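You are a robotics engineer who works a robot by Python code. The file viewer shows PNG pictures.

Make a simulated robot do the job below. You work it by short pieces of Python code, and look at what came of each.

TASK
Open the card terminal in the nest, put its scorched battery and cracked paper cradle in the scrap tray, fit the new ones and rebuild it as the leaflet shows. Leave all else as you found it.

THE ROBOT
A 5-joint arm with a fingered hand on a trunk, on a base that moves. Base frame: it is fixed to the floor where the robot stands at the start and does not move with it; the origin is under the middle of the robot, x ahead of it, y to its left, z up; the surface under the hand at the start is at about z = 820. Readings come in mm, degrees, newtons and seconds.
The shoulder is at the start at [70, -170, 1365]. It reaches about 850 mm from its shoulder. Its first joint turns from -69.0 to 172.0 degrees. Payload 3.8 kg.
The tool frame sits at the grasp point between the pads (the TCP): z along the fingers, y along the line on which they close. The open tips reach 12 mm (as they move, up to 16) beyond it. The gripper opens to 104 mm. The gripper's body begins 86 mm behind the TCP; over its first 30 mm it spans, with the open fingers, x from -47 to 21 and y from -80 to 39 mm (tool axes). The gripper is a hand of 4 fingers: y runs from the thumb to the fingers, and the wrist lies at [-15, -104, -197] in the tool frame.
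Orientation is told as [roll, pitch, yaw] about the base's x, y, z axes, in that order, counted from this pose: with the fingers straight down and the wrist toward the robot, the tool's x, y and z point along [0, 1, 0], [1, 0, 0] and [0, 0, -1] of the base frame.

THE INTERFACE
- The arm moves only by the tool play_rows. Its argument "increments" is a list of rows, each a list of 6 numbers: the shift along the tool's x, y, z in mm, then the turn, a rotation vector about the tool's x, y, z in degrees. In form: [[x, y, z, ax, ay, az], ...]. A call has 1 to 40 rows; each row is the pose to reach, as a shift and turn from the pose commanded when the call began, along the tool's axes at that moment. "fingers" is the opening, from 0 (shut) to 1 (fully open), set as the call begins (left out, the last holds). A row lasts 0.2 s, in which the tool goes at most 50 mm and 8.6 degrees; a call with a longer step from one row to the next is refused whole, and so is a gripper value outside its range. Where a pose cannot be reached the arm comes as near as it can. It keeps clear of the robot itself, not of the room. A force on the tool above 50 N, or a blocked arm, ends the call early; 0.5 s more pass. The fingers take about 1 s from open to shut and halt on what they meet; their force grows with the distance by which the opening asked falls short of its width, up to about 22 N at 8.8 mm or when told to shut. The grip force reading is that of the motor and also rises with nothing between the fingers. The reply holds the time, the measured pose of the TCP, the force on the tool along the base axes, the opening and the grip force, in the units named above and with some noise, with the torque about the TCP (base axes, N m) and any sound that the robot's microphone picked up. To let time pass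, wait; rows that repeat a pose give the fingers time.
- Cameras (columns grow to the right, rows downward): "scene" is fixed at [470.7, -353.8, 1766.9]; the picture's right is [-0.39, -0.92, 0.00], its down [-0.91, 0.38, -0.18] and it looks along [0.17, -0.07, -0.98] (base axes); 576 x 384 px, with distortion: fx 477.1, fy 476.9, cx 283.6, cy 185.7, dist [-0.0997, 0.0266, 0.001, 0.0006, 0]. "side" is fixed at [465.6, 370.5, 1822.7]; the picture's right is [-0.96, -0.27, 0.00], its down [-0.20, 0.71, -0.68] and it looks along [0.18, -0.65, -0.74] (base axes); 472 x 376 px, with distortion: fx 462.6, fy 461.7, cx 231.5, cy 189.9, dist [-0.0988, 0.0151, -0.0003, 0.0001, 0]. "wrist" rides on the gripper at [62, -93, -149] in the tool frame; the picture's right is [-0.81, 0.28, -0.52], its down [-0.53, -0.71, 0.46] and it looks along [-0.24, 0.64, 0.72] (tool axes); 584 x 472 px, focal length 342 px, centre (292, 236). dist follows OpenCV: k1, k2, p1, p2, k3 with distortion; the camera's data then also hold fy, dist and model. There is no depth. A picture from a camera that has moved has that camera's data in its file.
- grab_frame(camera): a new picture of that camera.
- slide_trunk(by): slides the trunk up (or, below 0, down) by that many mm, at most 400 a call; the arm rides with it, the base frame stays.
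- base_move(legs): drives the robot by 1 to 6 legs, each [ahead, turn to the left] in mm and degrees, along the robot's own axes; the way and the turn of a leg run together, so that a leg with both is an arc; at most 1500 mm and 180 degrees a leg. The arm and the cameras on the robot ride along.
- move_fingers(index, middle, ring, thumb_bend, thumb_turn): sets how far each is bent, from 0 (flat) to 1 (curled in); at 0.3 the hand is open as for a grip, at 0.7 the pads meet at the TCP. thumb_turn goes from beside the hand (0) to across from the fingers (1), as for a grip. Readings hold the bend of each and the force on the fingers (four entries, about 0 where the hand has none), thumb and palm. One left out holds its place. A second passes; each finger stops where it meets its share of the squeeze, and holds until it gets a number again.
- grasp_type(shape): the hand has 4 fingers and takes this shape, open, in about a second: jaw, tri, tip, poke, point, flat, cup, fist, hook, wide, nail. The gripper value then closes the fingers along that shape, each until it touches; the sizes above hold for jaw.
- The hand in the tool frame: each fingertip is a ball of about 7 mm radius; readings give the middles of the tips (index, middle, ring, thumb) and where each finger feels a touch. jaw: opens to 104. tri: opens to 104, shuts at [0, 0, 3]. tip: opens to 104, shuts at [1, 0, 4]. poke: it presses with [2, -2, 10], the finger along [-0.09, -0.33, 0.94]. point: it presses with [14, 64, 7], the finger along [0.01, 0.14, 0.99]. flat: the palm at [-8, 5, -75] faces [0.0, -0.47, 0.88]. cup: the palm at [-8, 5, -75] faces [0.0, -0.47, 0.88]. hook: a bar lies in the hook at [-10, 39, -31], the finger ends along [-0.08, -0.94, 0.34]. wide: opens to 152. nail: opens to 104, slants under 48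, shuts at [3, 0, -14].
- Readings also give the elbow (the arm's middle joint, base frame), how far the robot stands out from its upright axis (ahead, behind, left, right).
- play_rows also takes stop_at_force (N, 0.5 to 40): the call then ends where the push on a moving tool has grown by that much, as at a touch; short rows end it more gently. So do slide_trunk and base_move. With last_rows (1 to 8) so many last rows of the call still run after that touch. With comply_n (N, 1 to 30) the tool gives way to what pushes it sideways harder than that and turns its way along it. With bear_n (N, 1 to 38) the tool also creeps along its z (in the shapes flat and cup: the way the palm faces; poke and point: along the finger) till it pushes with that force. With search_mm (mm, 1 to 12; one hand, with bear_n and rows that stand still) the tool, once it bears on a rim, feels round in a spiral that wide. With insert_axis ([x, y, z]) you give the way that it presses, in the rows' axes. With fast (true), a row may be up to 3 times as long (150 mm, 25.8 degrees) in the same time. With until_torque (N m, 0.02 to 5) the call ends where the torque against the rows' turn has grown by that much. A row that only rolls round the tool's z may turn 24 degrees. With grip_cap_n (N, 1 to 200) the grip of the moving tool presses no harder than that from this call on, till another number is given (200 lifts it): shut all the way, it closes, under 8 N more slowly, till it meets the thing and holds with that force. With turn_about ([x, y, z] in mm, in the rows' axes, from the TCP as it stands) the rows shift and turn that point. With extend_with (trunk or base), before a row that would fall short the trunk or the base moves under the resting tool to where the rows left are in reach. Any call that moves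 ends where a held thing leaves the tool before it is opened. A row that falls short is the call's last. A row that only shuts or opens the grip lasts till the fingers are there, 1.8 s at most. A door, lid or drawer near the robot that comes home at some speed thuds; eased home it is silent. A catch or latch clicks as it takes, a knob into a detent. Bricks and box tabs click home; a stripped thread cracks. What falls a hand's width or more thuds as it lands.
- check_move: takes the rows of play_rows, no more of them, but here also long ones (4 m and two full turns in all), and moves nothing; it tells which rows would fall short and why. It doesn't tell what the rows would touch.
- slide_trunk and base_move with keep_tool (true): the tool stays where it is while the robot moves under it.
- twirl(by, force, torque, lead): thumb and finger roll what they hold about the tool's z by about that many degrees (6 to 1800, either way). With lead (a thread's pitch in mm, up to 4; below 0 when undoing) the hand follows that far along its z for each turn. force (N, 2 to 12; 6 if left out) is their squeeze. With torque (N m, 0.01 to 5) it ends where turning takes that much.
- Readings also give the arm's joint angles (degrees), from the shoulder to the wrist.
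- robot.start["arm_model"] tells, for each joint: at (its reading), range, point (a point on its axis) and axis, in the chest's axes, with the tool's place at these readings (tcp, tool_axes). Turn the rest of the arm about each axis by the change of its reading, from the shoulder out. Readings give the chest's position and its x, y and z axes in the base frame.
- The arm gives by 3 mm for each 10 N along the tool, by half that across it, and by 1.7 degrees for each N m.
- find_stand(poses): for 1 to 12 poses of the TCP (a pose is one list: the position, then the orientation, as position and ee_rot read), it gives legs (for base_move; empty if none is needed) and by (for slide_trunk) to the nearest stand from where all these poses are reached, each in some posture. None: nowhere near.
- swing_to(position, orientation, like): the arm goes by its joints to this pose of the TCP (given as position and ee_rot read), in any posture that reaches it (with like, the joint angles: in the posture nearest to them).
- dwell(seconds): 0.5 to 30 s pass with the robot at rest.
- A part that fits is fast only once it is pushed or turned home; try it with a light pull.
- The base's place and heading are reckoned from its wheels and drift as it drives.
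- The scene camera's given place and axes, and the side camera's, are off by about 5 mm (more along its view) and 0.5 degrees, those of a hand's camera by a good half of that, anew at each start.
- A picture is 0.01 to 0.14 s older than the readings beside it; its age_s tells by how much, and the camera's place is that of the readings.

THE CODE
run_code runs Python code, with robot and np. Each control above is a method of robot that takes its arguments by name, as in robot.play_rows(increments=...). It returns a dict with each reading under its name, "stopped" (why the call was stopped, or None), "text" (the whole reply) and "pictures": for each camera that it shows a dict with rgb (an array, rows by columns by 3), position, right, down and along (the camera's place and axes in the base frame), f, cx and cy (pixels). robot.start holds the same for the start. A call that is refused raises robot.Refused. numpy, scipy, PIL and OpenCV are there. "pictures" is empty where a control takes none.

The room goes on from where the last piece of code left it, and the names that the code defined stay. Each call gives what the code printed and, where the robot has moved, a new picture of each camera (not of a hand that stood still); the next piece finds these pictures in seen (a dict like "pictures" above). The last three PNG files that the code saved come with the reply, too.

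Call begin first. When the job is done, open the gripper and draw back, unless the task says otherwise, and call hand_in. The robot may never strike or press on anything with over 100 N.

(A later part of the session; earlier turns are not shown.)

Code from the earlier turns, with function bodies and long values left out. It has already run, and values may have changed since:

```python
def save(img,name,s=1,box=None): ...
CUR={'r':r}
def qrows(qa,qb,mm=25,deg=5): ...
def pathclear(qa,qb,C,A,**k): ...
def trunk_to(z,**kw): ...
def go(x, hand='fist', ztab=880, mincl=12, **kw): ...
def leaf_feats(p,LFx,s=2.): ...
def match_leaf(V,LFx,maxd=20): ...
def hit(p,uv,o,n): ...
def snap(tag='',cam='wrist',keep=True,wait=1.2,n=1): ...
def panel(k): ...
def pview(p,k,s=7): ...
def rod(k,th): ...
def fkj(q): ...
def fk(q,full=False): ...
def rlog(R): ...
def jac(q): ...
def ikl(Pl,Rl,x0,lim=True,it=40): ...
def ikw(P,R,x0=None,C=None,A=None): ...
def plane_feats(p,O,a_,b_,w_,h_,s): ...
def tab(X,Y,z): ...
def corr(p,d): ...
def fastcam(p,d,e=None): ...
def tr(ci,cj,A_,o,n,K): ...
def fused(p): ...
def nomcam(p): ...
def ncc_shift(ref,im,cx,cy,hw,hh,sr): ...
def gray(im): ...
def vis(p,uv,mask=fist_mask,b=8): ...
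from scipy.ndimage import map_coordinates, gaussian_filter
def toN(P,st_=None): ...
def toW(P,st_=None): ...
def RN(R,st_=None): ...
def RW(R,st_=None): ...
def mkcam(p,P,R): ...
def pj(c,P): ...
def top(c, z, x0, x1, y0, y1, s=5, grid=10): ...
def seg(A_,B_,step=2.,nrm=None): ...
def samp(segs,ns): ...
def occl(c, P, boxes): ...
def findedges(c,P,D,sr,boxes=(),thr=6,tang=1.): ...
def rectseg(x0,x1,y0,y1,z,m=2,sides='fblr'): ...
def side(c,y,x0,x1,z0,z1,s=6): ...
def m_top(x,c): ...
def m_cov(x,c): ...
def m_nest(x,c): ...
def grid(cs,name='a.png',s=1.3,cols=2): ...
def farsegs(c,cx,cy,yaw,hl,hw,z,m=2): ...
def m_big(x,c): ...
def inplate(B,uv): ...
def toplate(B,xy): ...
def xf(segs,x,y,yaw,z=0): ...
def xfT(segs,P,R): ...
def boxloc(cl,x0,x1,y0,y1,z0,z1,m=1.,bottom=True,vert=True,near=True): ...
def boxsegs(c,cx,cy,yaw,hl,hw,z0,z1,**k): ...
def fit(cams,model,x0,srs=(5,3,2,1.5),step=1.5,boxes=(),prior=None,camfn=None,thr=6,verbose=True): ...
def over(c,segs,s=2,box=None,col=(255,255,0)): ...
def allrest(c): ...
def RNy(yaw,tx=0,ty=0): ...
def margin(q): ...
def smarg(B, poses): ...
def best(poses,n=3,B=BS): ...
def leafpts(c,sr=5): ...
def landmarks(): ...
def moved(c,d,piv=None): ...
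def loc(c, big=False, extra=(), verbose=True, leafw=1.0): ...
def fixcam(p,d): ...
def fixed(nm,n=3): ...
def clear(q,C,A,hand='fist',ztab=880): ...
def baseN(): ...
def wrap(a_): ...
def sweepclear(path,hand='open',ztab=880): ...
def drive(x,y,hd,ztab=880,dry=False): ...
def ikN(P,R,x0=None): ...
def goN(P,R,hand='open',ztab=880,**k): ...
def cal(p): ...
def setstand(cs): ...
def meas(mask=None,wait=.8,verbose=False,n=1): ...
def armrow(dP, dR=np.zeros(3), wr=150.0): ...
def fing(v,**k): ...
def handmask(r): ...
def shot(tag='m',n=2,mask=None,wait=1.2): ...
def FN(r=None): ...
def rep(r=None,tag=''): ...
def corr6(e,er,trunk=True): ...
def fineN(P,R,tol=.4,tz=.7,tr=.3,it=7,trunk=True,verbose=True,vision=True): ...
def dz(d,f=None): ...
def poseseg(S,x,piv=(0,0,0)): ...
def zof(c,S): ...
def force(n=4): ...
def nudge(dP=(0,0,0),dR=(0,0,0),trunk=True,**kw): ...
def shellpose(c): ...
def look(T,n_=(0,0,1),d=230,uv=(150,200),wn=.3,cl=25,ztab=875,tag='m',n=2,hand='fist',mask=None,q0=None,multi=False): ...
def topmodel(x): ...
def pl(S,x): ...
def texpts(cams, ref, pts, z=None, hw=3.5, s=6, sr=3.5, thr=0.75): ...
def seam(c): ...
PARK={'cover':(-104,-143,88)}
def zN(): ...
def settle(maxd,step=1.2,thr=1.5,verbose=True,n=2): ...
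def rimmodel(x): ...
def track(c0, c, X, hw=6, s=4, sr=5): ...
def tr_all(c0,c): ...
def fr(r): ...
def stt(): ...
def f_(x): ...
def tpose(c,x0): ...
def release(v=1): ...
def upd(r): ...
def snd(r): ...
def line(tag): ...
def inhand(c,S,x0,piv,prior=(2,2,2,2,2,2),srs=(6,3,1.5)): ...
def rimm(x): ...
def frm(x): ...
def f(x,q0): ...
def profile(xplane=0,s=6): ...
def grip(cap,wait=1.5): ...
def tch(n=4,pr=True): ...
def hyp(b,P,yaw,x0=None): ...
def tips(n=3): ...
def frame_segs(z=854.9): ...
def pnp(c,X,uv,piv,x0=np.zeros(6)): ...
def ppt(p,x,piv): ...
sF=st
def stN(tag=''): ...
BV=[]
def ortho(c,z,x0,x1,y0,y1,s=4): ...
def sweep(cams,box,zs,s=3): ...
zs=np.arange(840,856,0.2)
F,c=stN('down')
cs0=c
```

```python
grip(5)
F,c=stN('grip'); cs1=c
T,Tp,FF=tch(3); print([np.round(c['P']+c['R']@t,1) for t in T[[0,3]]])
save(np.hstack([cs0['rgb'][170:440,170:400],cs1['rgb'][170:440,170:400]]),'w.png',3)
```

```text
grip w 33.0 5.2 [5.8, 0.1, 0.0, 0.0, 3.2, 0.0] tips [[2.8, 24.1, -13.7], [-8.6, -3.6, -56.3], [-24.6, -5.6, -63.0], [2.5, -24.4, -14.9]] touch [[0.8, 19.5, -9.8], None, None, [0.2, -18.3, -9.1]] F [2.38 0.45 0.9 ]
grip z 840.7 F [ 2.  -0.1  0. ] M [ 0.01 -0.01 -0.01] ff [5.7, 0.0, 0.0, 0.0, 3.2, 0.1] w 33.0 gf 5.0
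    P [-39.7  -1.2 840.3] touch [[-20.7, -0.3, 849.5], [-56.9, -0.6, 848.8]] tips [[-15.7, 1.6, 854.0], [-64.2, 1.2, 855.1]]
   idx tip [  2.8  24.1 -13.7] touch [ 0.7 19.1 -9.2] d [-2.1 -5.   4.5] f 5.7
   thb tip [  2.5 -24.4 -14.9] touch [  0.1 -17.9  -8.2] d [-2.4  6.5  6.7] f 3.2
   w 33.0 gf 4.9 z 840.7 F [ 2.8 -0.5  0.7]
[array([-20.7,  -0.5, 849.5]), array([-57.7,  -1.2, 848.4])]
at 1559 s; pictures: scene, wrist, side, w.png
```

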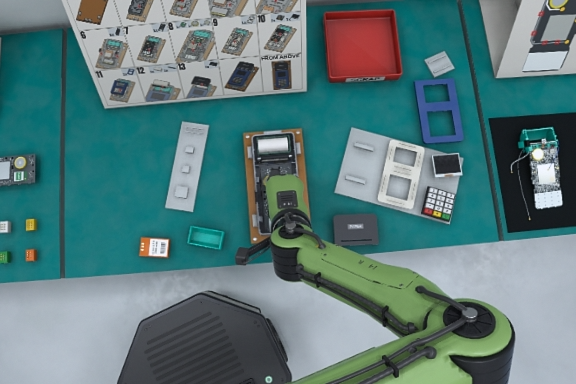

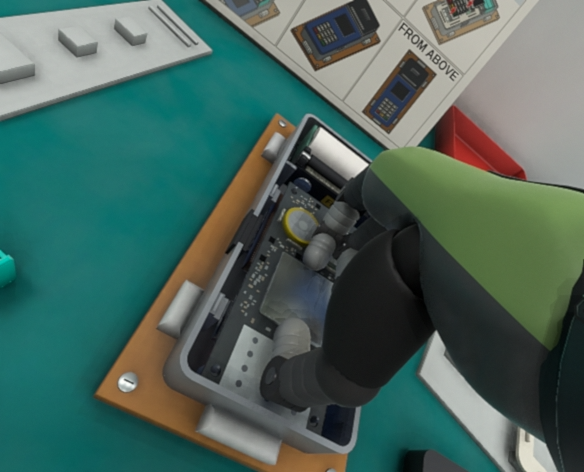

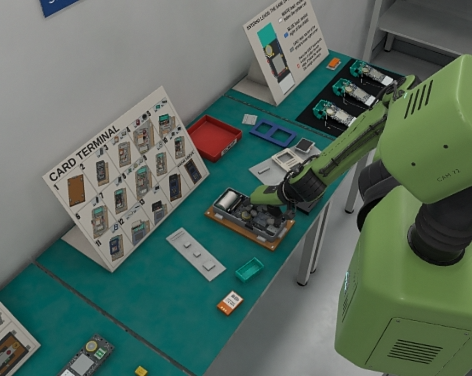

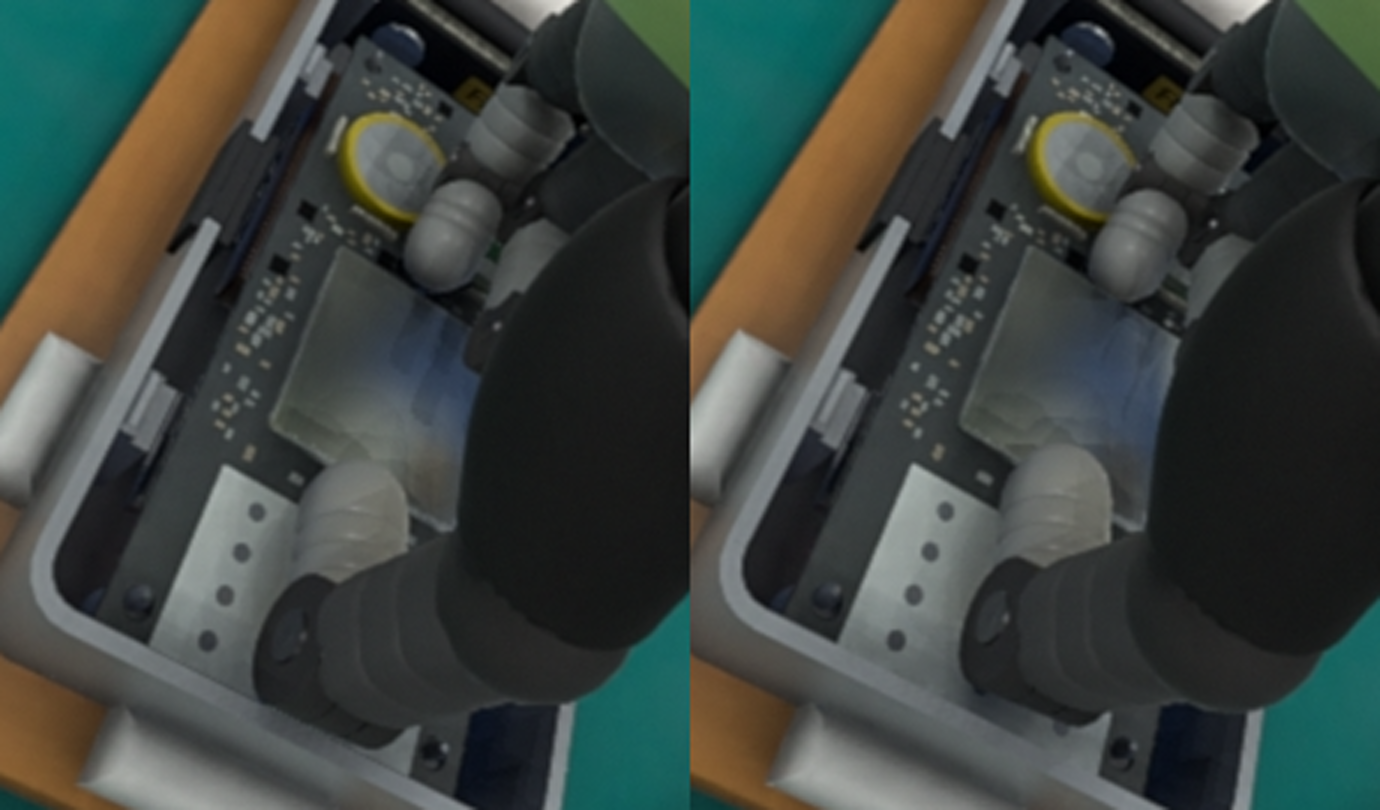

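```python
nudge(dP=(0.7,0,0),trunk=False); sF('ctr')
for i in range(4):
    dz(1.0); F=sF('up%d'%i)
    if F[2]<-1.8 or CUR['r']['width']<30: break
F,c=stN('up'); cs2=c
save(np.hstack([top(cs1,847.3,-105,60,-50,55,8,10),top(cs2,847.3,-105,60,-50,55,8,10)]),'t.png',1)
```

```text
ctr z 840.7 F [ 0.3 -0.  -0.2] M [ 0.02 -0.03  0.02] ff [5.1, 0.0, 0.0, 0.0, 4.2, 0.0] w 32.8 gf 5.3
up0 z 841.4 F [ 0.   0.6 -0. ] M [-0.01 -0.01  0.02] ff [5.2, 0.0, 0.1, 0.0, 4.6, 0.1] w 32.6 gf 5.4
up1 z 842.0 F [-0.2 -0.4 -0.2] M [-0.01  0.02 -0.01] ff [4.8, 0.0, 0.0, 0.0, 4.3, 0.0] w 32.6 gf 4.6
up2 z 842.4 F [-0.5  0.3 -0.5] M [-0.    0.01  0.  ] ff [4.8, 0.0, 0.0, 0.0, 4.5, 0.0] w 32.6 gf 5.1
up3 z 844.9 F [-0.9  0.1 -0.4] M [0.   0.02 0.02] ff [4.9, 0.0, 0.1, 0.1, 4.3, 0.1] w 32.6 gf 5.3
up z 844.9 F [0.3 0.  0.7] M [-0.   -0.    0.01] ff [5.0, 0.0, 0.0, 0.0, 4.5, 0.0] w 32.6 gf 5.1
    P [-39.4  -1.4 843.3] touch [[-20.4, -2.2, 852.0], [-57.2, -1.4, 851.3]] tips [[-16.7, 0.8, 856.9], [-63.8, 1.0, 858.1]]
at 1569 s; pictures: scene, wrist, side, t.png
```

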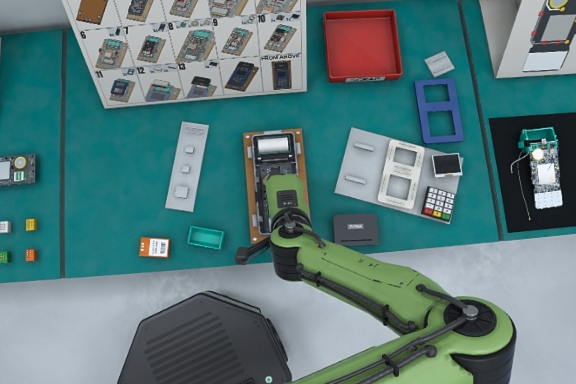

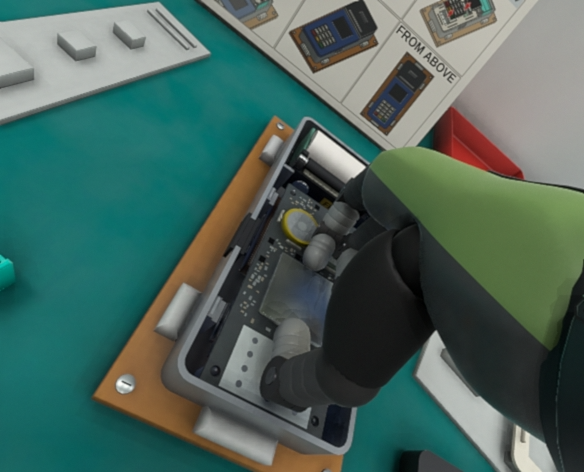

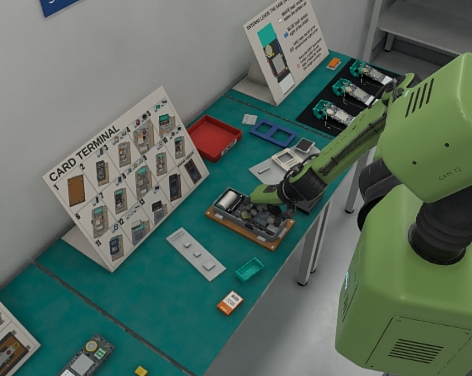

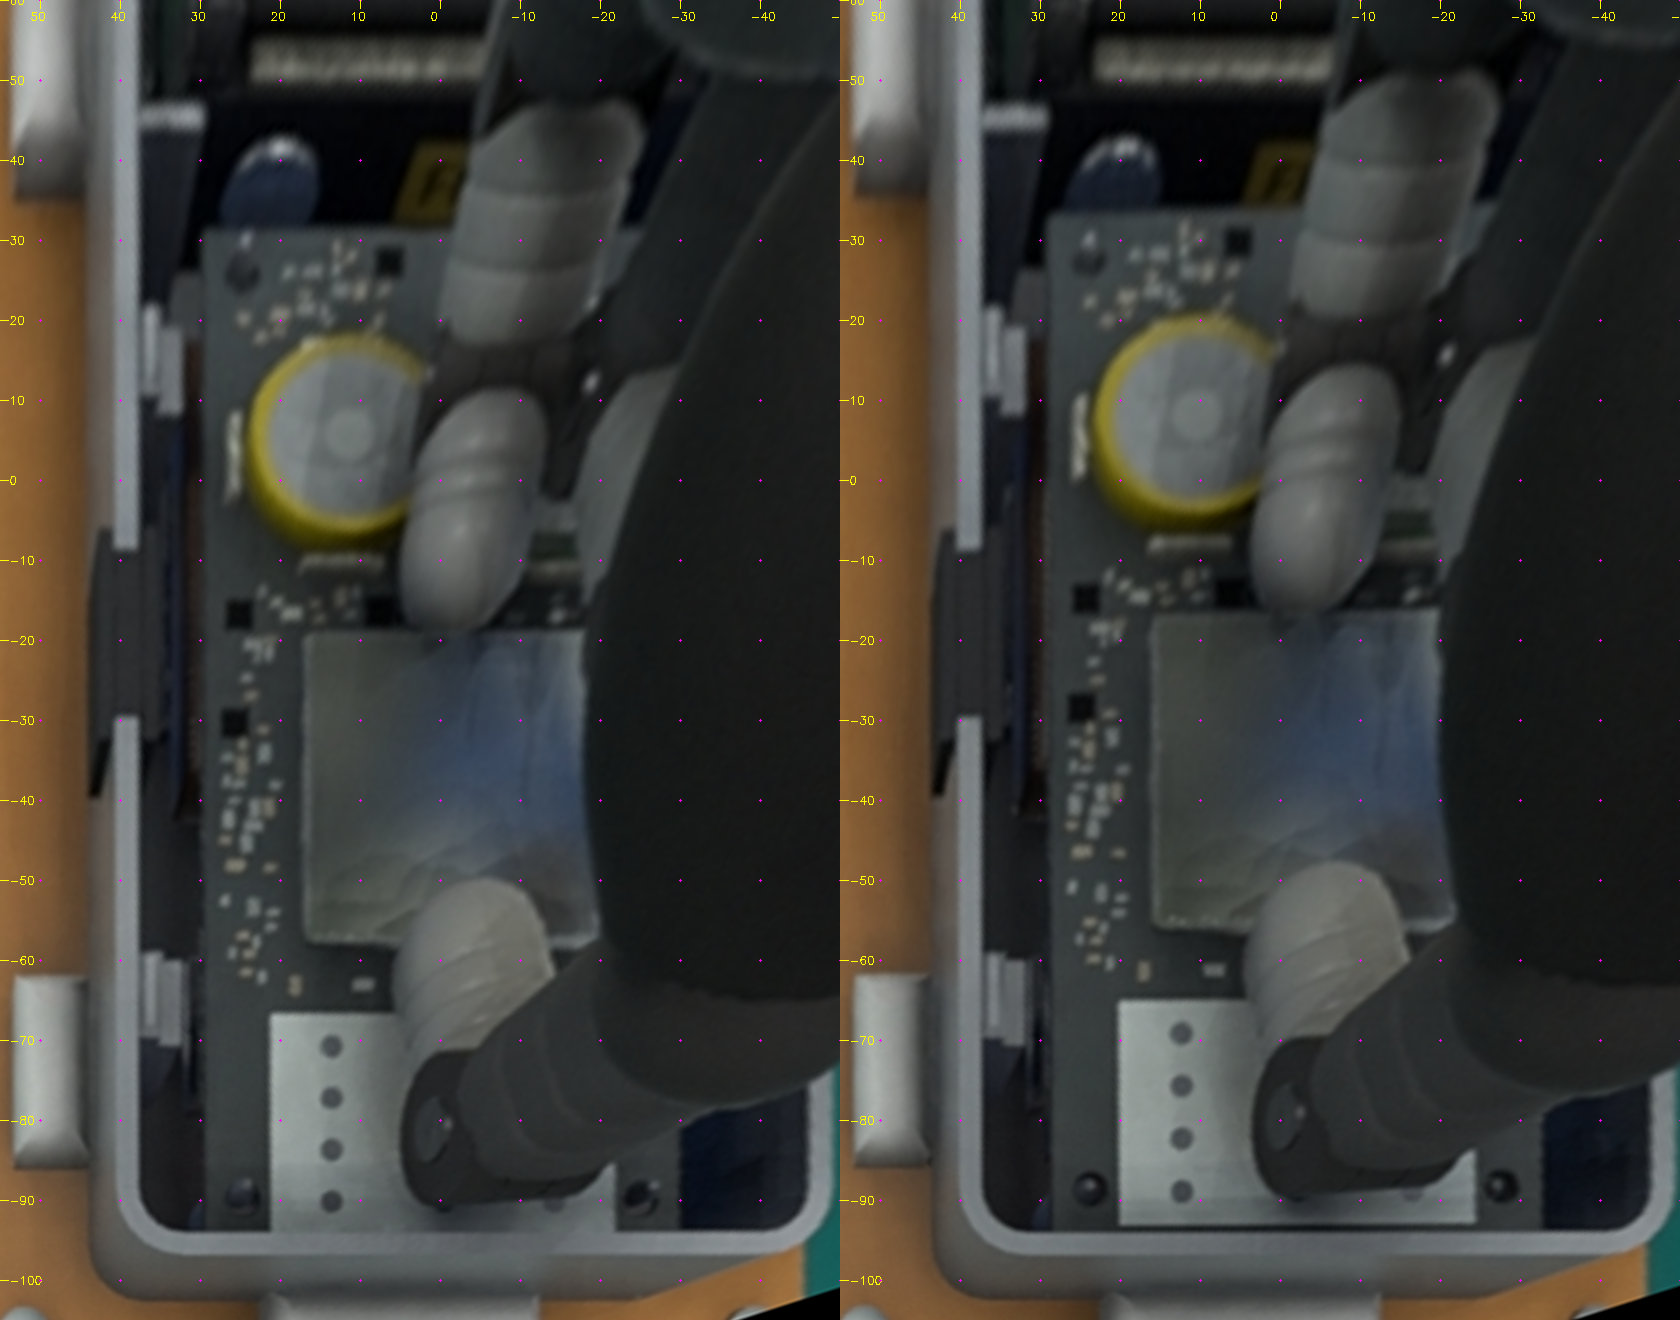

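```python
import cv2
def pshift(a,b,uv,hw=9,sr=6,s=4):
    ga=cv2.resize(a.astype(np.float32).mean(2),None,fx=s,fy=s,interpolation=cv2.INTER_CUBIC)
    gb=cv2.resize(b.astype(np.float32).mean(2),None,fx=s,fy=s,interpolation=cv2.INTER_CUBIC)
    out=[]
    for u_,v_ in uv:
        U,V=int(u_*s),int(v_*s); h=hw*s; r=sr*s
        t=ga[V-h:V+h,U-h:U+h]; w=gb[V-h-r:V+h+r,U-h-r:U+h+r]
        m=cv2.matchTemplate(w,t,cv2.TM_CCOEFF_NORMED); j,i=np.unravel_index(m.argmax(),m.shape)
        def sub(a_,b_,c_): d=a_-2*b_+c_; return 0 if d==0 else 0.5*(a_-c_)/d
        di=sub(*m[j,i-1:i+2]) if 0<i<m.shape[1]-1 else 0; dj=sub(*m[j-1:j+2,i]) if 0<j<m.shape[0]-1 else 0
        out.append(((i+di-r)/s,(j+dj-r)/s,m.max()))
    return np.array(out)
UVB=[(300,224),(268,262),(246,305),(246,345),(243,368),(305,196)]
print(np.round(pshift(cs1['rgb'],cs2['rgb'],UVB),2))
upd(robot.dwell(seconds=12)); F,c=stN('hold'); cs3=c
print(np.round(pshift(cs2['rgb'],cs3['rgb'],UVB),2))
```

```text
[[-0.74  0.86  0.99]
 [-0.59  0.72  0.99]
 [-0.4   0.4   0.97]
 [-0.15  0.24  0.99]
 [-0.04  0.1   0.97]
 [-0.94  1.18  0.98]]
hold z 844.9 F [-0.1  0.6 -0.8] M [-0.01  0.01  0.02] ff [4.9, 0.0, 0.1, 0.1, 4.5, 0.0] w 32.6 gf 5.3
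    P [-39.4  -1.4 843.3] touch [[-20.5, -3.1, 852.5], [-57.4, -1.0, 851.4]] tips [[-16.7, 0.8, 856.9], [-63.8, 1.0, 858.1]]
[[-0.    0.02  1.  ]
 [-0.01  0.    1.  ]
 [-0.01  0.    1.  ]
 [ 0.01  0.    1.  ]
 [ 0.02 -0.02  1.  ]
 [ 0.01  0.    1.  ]]
at 1583 s; pictures: scene, wrist, side
```

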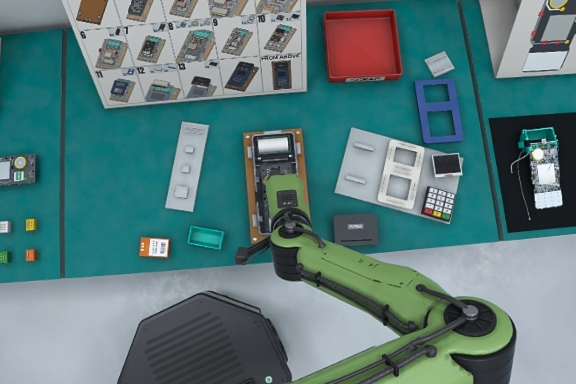

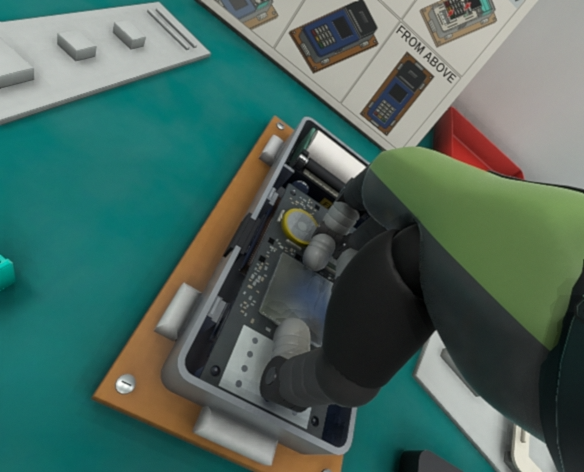

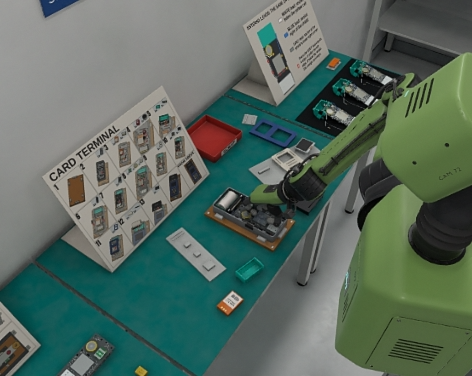

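```python
PARK['board']=dict(seat=cs1['P'].copy(),seatR=cs1['R'].copy(),c_seat=cs1)
dz(4); F,c=stN('up'); a=c
print(np.round(pshift(cs3['rgb'],a['rgb'],UVB),2))
upd(robot.dwell(seconds=6)); c=meas(); d=pshift(a['rgb'],c['rgb'],UVB); print(np.round(d,2))
if np.abs(d[:,:2]).max()<0.5:
    dz(10); sF('up',1); dz(22); F,c=stN('out'); print(np.round(pshift(a['rgb'],c['rgb'],UVB),2))
save(c['rgb'],'w.png',2); cs4=c
```

```text
up z 848.0 F [-0.5  0.  -0.4] M [-0.    0.03 -0.02] ff [5.0, 0.1, 0.1, 0.1, 4.4, 0.0] w 32.6 gf 4.6
    P [-39.5  -1.2 847.8] touch [[-20.9, -2.3, 857.2], [-56.9, -0.9, 856.0]] tips [[-16.9, 1.1, 861.5], [-64.0, 1.2, 862.6]]
[[ 0.   -0.03  0.99]
 [-0.01  0.01  1.  ]
 [-0.02  0.05  0.99]
 [-0.04 -0.02  1.  ]
 [-0.03 -0.02  0.99]
 [-0.01  0.33  0.87]]
[[ 0.02  0.01  1.  ]
 [ 0.   -0.    1.  ]
 [-0.01  0.    1.  ]
 [ 0.01  0.02  1.  ]
 [-0.   -0.    1.  ]
 [-0.    0.01  1.  ]]
up z 857.9 F [ 0.2 -0.3 -0.4] M [-0.01  0.01  0.04] ff [4.9, 0.1, 0.0, 0.1, 4.4, 0.0] w 32.6 gf 5.6
out z 880.5 F [-0.2  0.1 -1. ] M [0.   0.01 0.  ] ff [4.9, 0.1, 0.0, 0.0, 4.3, 0.0] w 32.6 gf 4.5
    P [-39.8  -1.4 879.8] touch [[-22.0, -3.0, 889.2], [-58.1, -1.8, 888.5]] tips [[-17.2, 0.8, 893.5], [-64.3, 1.0, 894.6]]
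[[ 0.04 -0.01  0.99]
 [-0.03  0.05  1.  ]
 [-0.04  0.01  1.  ]
 [-0.    0.02  1.  ]
 [-0.02 -0.01  1.  ]
 [-6.    6.   -0.15]]
at 1598 s; pictures: scene, wrist, side, w.png
```

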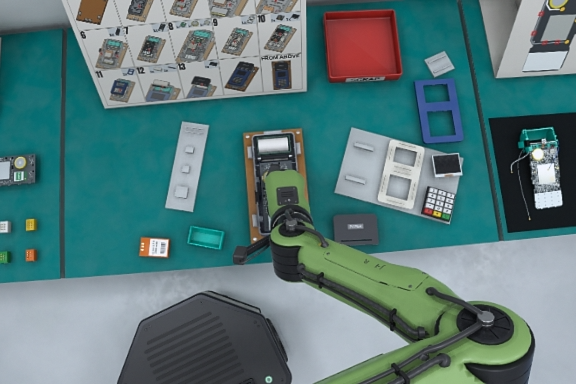

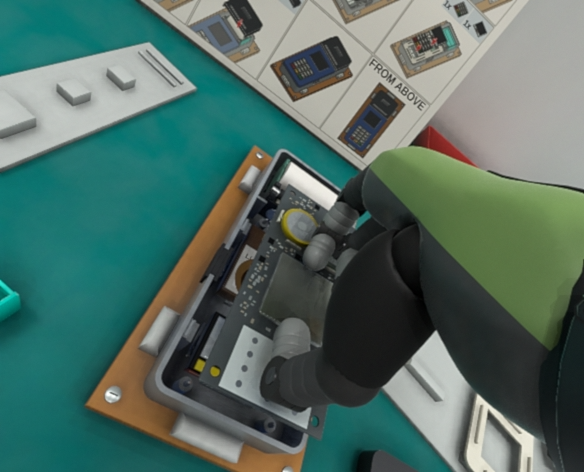

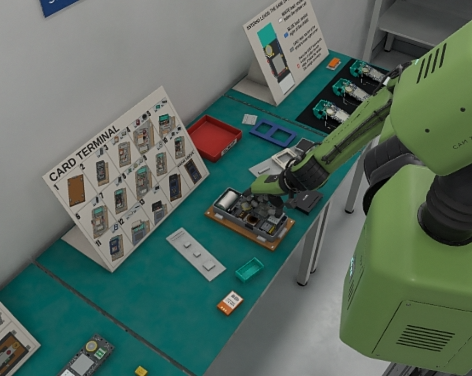

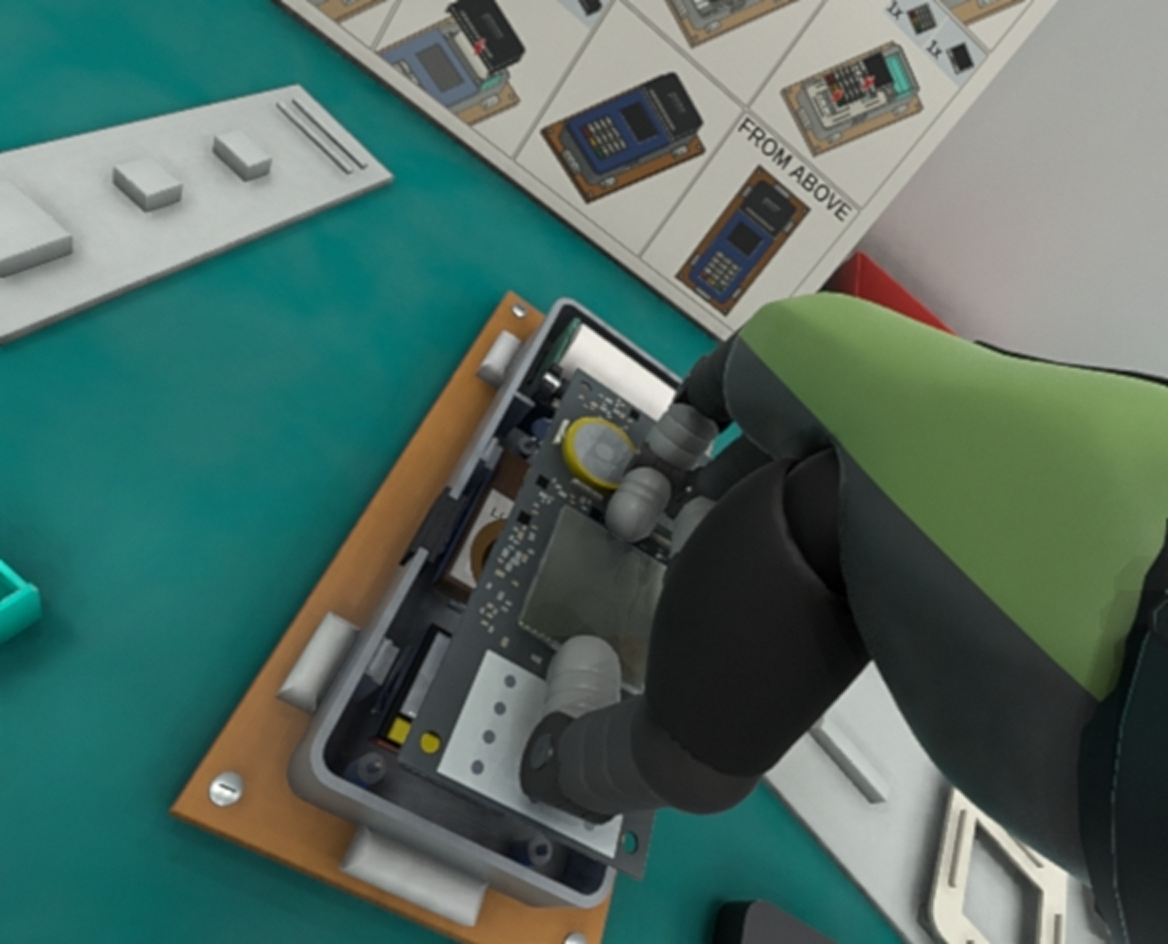

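```python
print(ikN(np.array([18.2,-164.3,826.]),RNy(-20.4)))
goN(np.array([18.2,-164.3,875.]),RNy(-20.4),ztab=855,mm=12,deg=2.5)
F,c=stN('above'); print(np.round(pshift(cs4['rgb'],c['rgb'],UVB[:5]),2))
dz(-40)
c=fineN(np.array([18.2,-164.3,834.]),RNy(-20.4),tol=0.8,tz=2,tr=0.6,it=3)
save(c['rgb'],'w.png',2)
```

```text
[ -59.92   88.61   92.73  -26.19  123.62 1299.05]
above z 873.2 F [-0.3  0.1 -0.8] M [0.01 0.01 0.01] ff [5.3, 0.0, 0.0, 0.0, 4.4, 0.0] w 32.6 gf 5.1
    P [  16.8 -163.2  873.6] touch [[34.5, -170.9, 881.5], [0.1, -155.5, 881.6]] tips [[38.8, -169.1, 887.2], [-5.2, -152.3, 888.6]]
[[-0.31  0.44  0.99]
 [-0.4   0.45  0.98]
 [-0.3   0.3   0.95]
 [-0.31 -0.1   0.98]
 [-0.09  0.03  0.99]]
fine 1 err [ 0.63  0.03 -0.37] [-0.03  0.01 -0.18]
at 1609 s; pictures: scene, wrist, side, w.png
```

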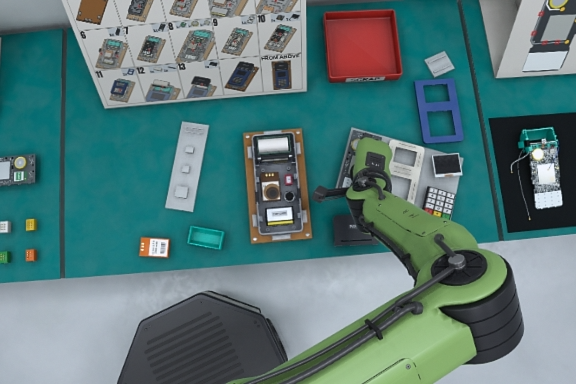

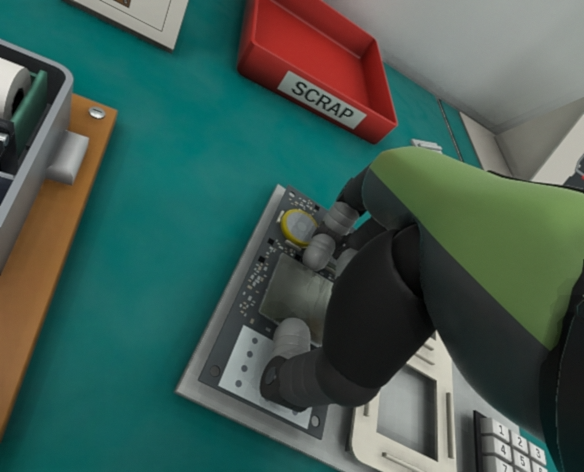

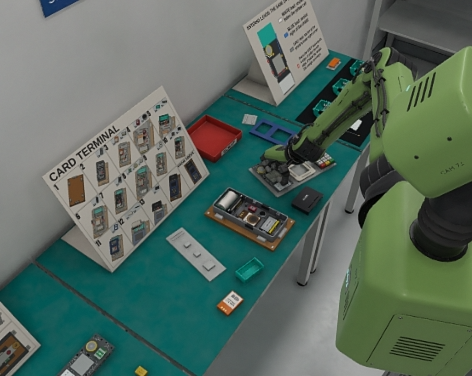

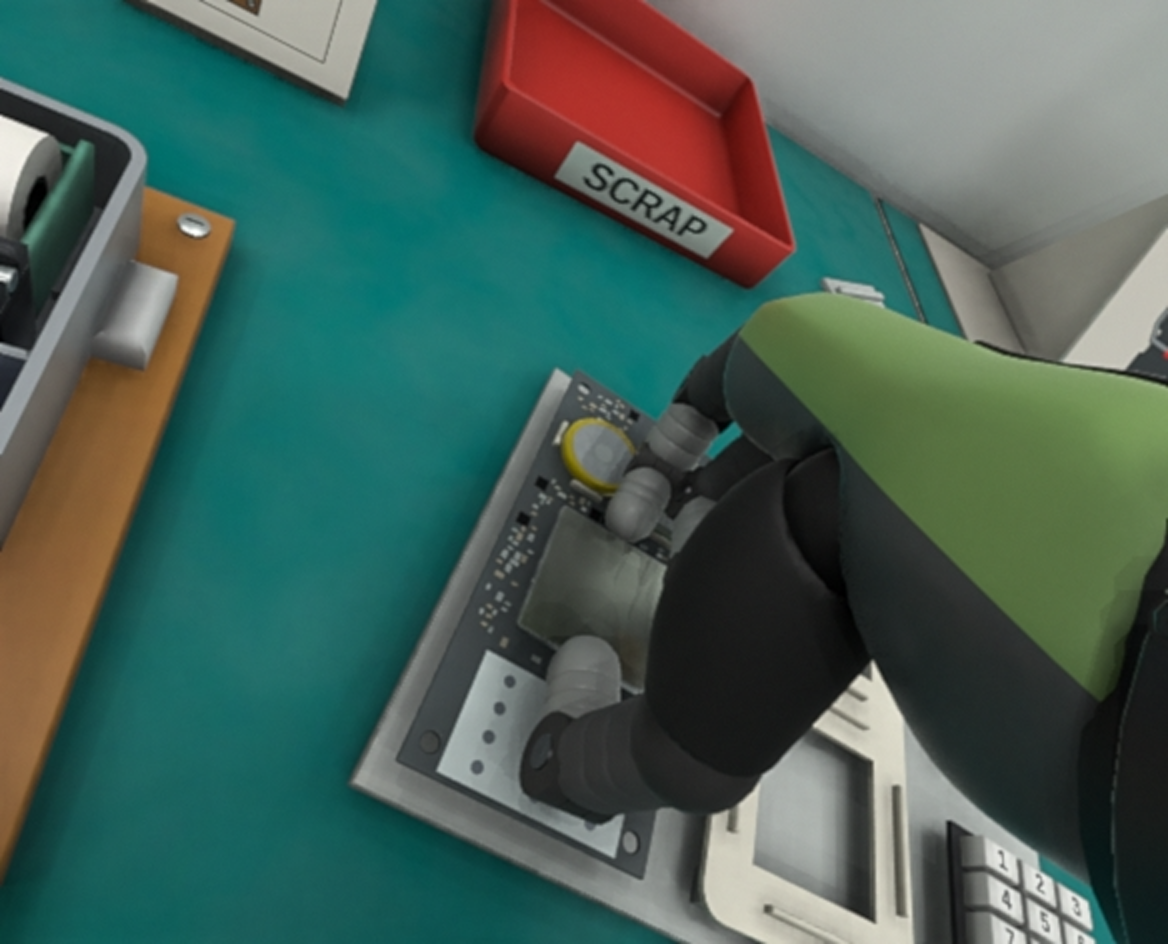

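```python
out=settle(11,step=1.1,thr=1.2)
F,c=stN('down')
PARK['board'].update(P=c['P'].copy(),R=c['R'].copy(),c=c)
release(0.385); F,c=stN('open')
dz(3); sF('up3',1); dz(55)
c=meas(); PARK['board']['c_up']=c
save(c['rgb'],'w.png',2)
```

```text
settle 834.2:-0.8 831.8:-1.5 830.0:-0.2 828.5:-0.7 827.8:2.0 F [ 0.97  0.1   2.05 -0.02 -0.11 -0.01]
down z 827.7 F [1.2 0.1 2. ] M [-0.04 -0.08  0.02] ff [9.4, 0.0, 0.0, 0.0, 5.5, 0.0] w 31.9 gf 4.9
    P [  18.7 -164.2  828.4] touch [[37.0, -170.6, 836.4], [3.1, -158.1, 836.3]] tips [[40.7, -170.1, 842.1], [-3.3, -153.3, 843.3]]
released w 40.6 [0.2, 0.1, 0.0, 0.0, 0.0, 0.1] []
open z 828.2 F [ 0.1  0.5 -0.1] M [0.02 0.01 0.  ] ff [0.2, 0.0, 0.0, 0.0, 0.0, 0.0] w 40.6 gf 0.1
    P [  18.1 -164.5  828.4] touch [] tips [[44.5, -171.6, 842.4], [-7.4, -153.0, 843.4]]
up3 z 830.5 F [ 1.2 -0.5 -0.7] M [ 0.03  0.02 -0.01] ff [0.0, 0.0, 0.1, 0.0, 0.0, 0.1] w 40.4 gf 0.0
at 1622 s; pictures: scene, wrist, side, w.png
```

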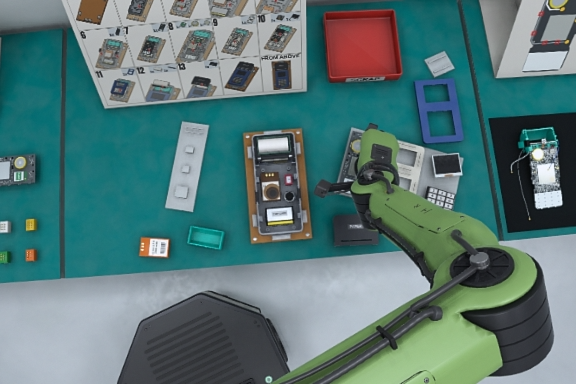

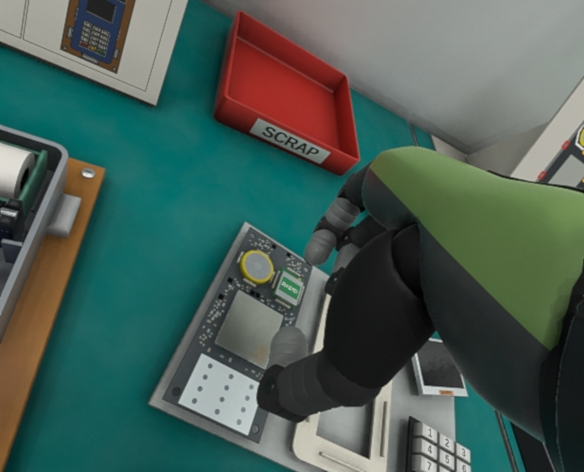

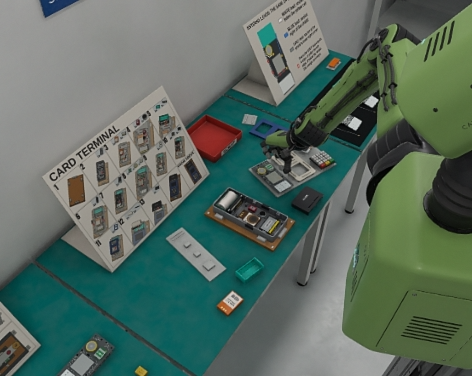

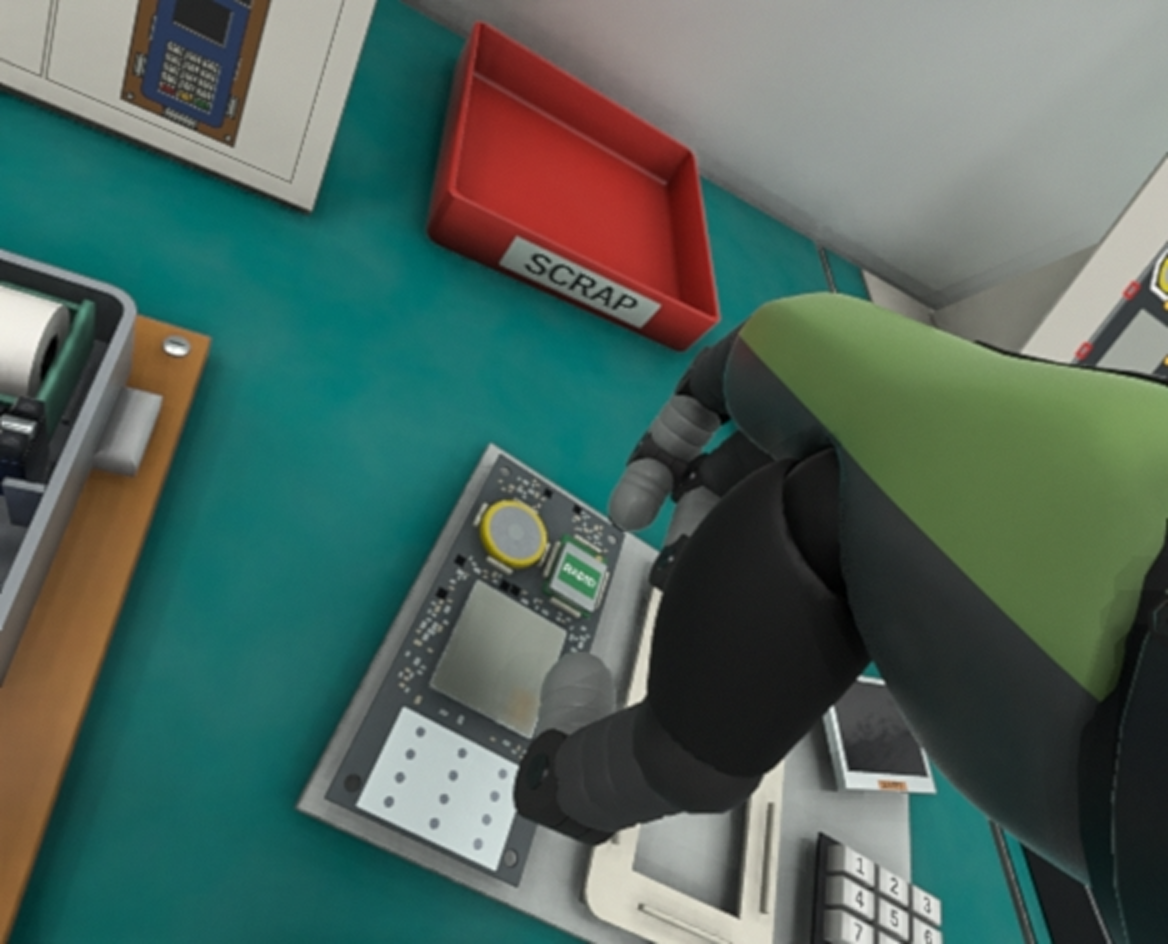

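```python
dz(50)
upd(robot.grasp_type(shape='fist'))
IV=[]
goN(np.array([35,-12,895.]),RNy(0),hand='fist'); c=meas(n=2); IV.append(c)
for T,n_,q0 in [((-5,5,840),(0,0,1),None),((0,0,840),(0.5,0,1),[-55,135,85,25,-50]),((70,0,850),(0,0,1),None)]:
    try:
        c=look(np.array(T,float),n_=n_,d=185,q0=q0,uv=(150,230)); IV.append(c); print(c['position'],c['P'])
    except Exception as e: print('ERR',e)
grid(IV,'g.png',1.5,2)
```

```text
look [ -51.21   94.21   98.42   -0.25   59.18 1318.69] [ 3.83  6.54  4.21 14.34  5.28  4.18] [21.1, 'table']
[ -78.51  -45.34 1019.42] [ 55.28 -31.52 893.2 ]
look [ -56.4   110.95   96.92   33.01   -2.95 1292.23] [ 1.19 13.21  7.11 18.98 10.46  1.36] [23.6, 'table']
[ -10.58  -85.66 1011.08] [ 37.13  59.84 908.24]
look [ -50.96  105.47   95.42   -4.97   67.77 1279.27] [-2.73  0.61  7.97 15.1   1.13  4.1 ] [21.3, 'table']
[ -20.48  -36.59 1015.66] [121.14 -43.25 897.66]
at 1647 s; pictures: scene, wrist, side, g.png
```

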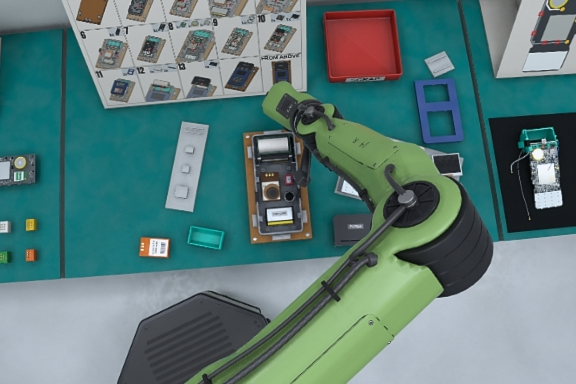

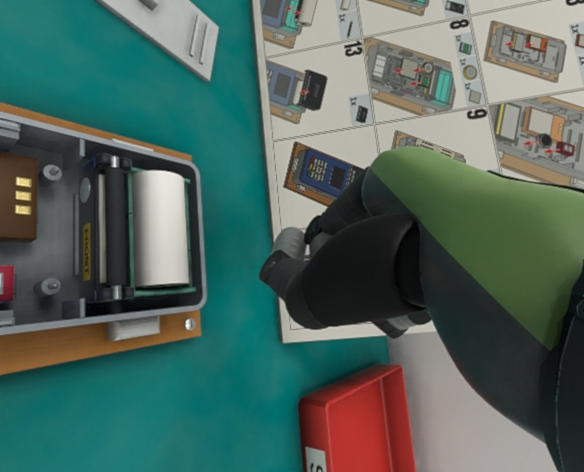

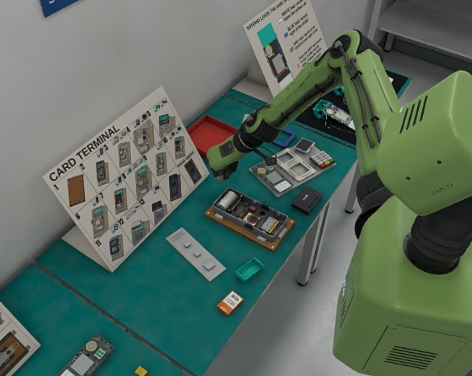

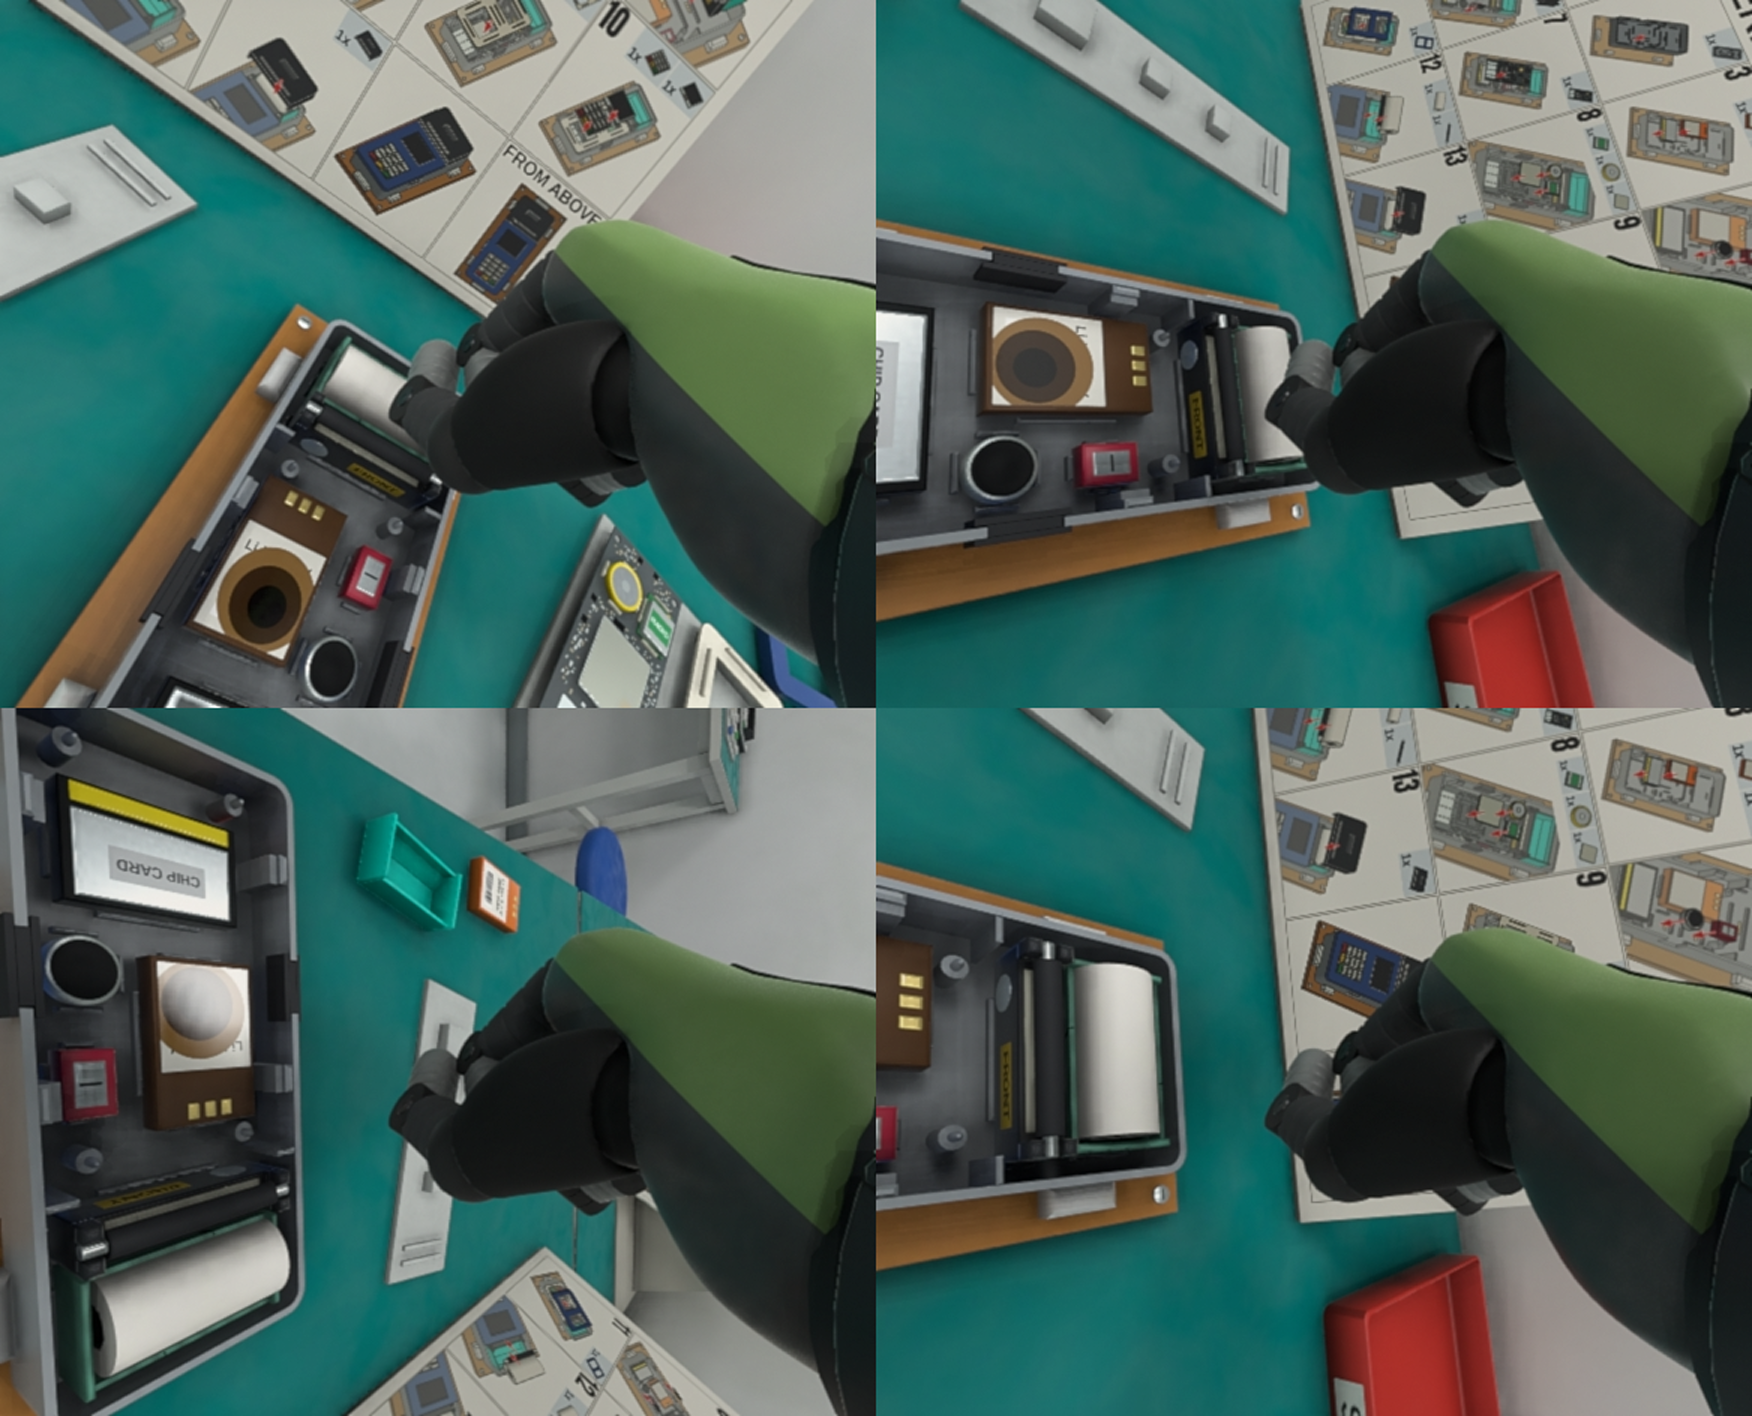

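```python
zs=np.arange(830,852,0.2)
for nm,b in [('contacts',(10,22,3,25)),('label',(-10,3,18,30)),('chip',(-68,-56,-15,15)),('red',(-4,12,-28,-16))]:
    print(nm,sweep(IV[:3],b,zs))
zb=sweep(IV[:3],(10,22,3,25),zs)[0]
save(np.hstack([top(IV[0],zb,-60,60,-45,50,6,10),top(IV[1],zb,-60,60,-45,50,6,10),top(IV[2],zb,-60,60,-45,50,6,10)]),'t.png',1)
save(np.hstack([top(IV[0],833,-60,60,-45,50,6,10),top(IV[1],833,-60,60,-45,50,6,10),top(IV[2],833,-60,60,-45,50,6,10)]),'t2.png',1)
```

```text
contacts (np.float64(844.0000000000032), np.float64(0.9157430111837416))
label (np.float64(844.4000000000033), np.float64(0.9484657074394339))
code148:13: RuntimeWarning: Mean of empty slice
  I=[ortho(c,z,*box,s=s) for c in cams]; I=[i-gaussian_filter(np.nan_to_num(i,nan=np.nanmean(i)),3*s) for i in I]
numpy/_core/fromnumeric.py:3860: RuntimeWarning: Mean of empty slice.
  return _methods._mean(a, axis=axis, dtype=dtype,
numpy/_core/_methods.py:144: RuntimeWarning: invalid value encountered in scalar divide
  ret = ret.dtype.type(ret / rcount)
chip (np.float64(830.0), np.float64(nan))
red (np.float64(843.200000000003), np.float64(0.7511269251559257))
at 1647 s; pictures: t.png, t2.png
```

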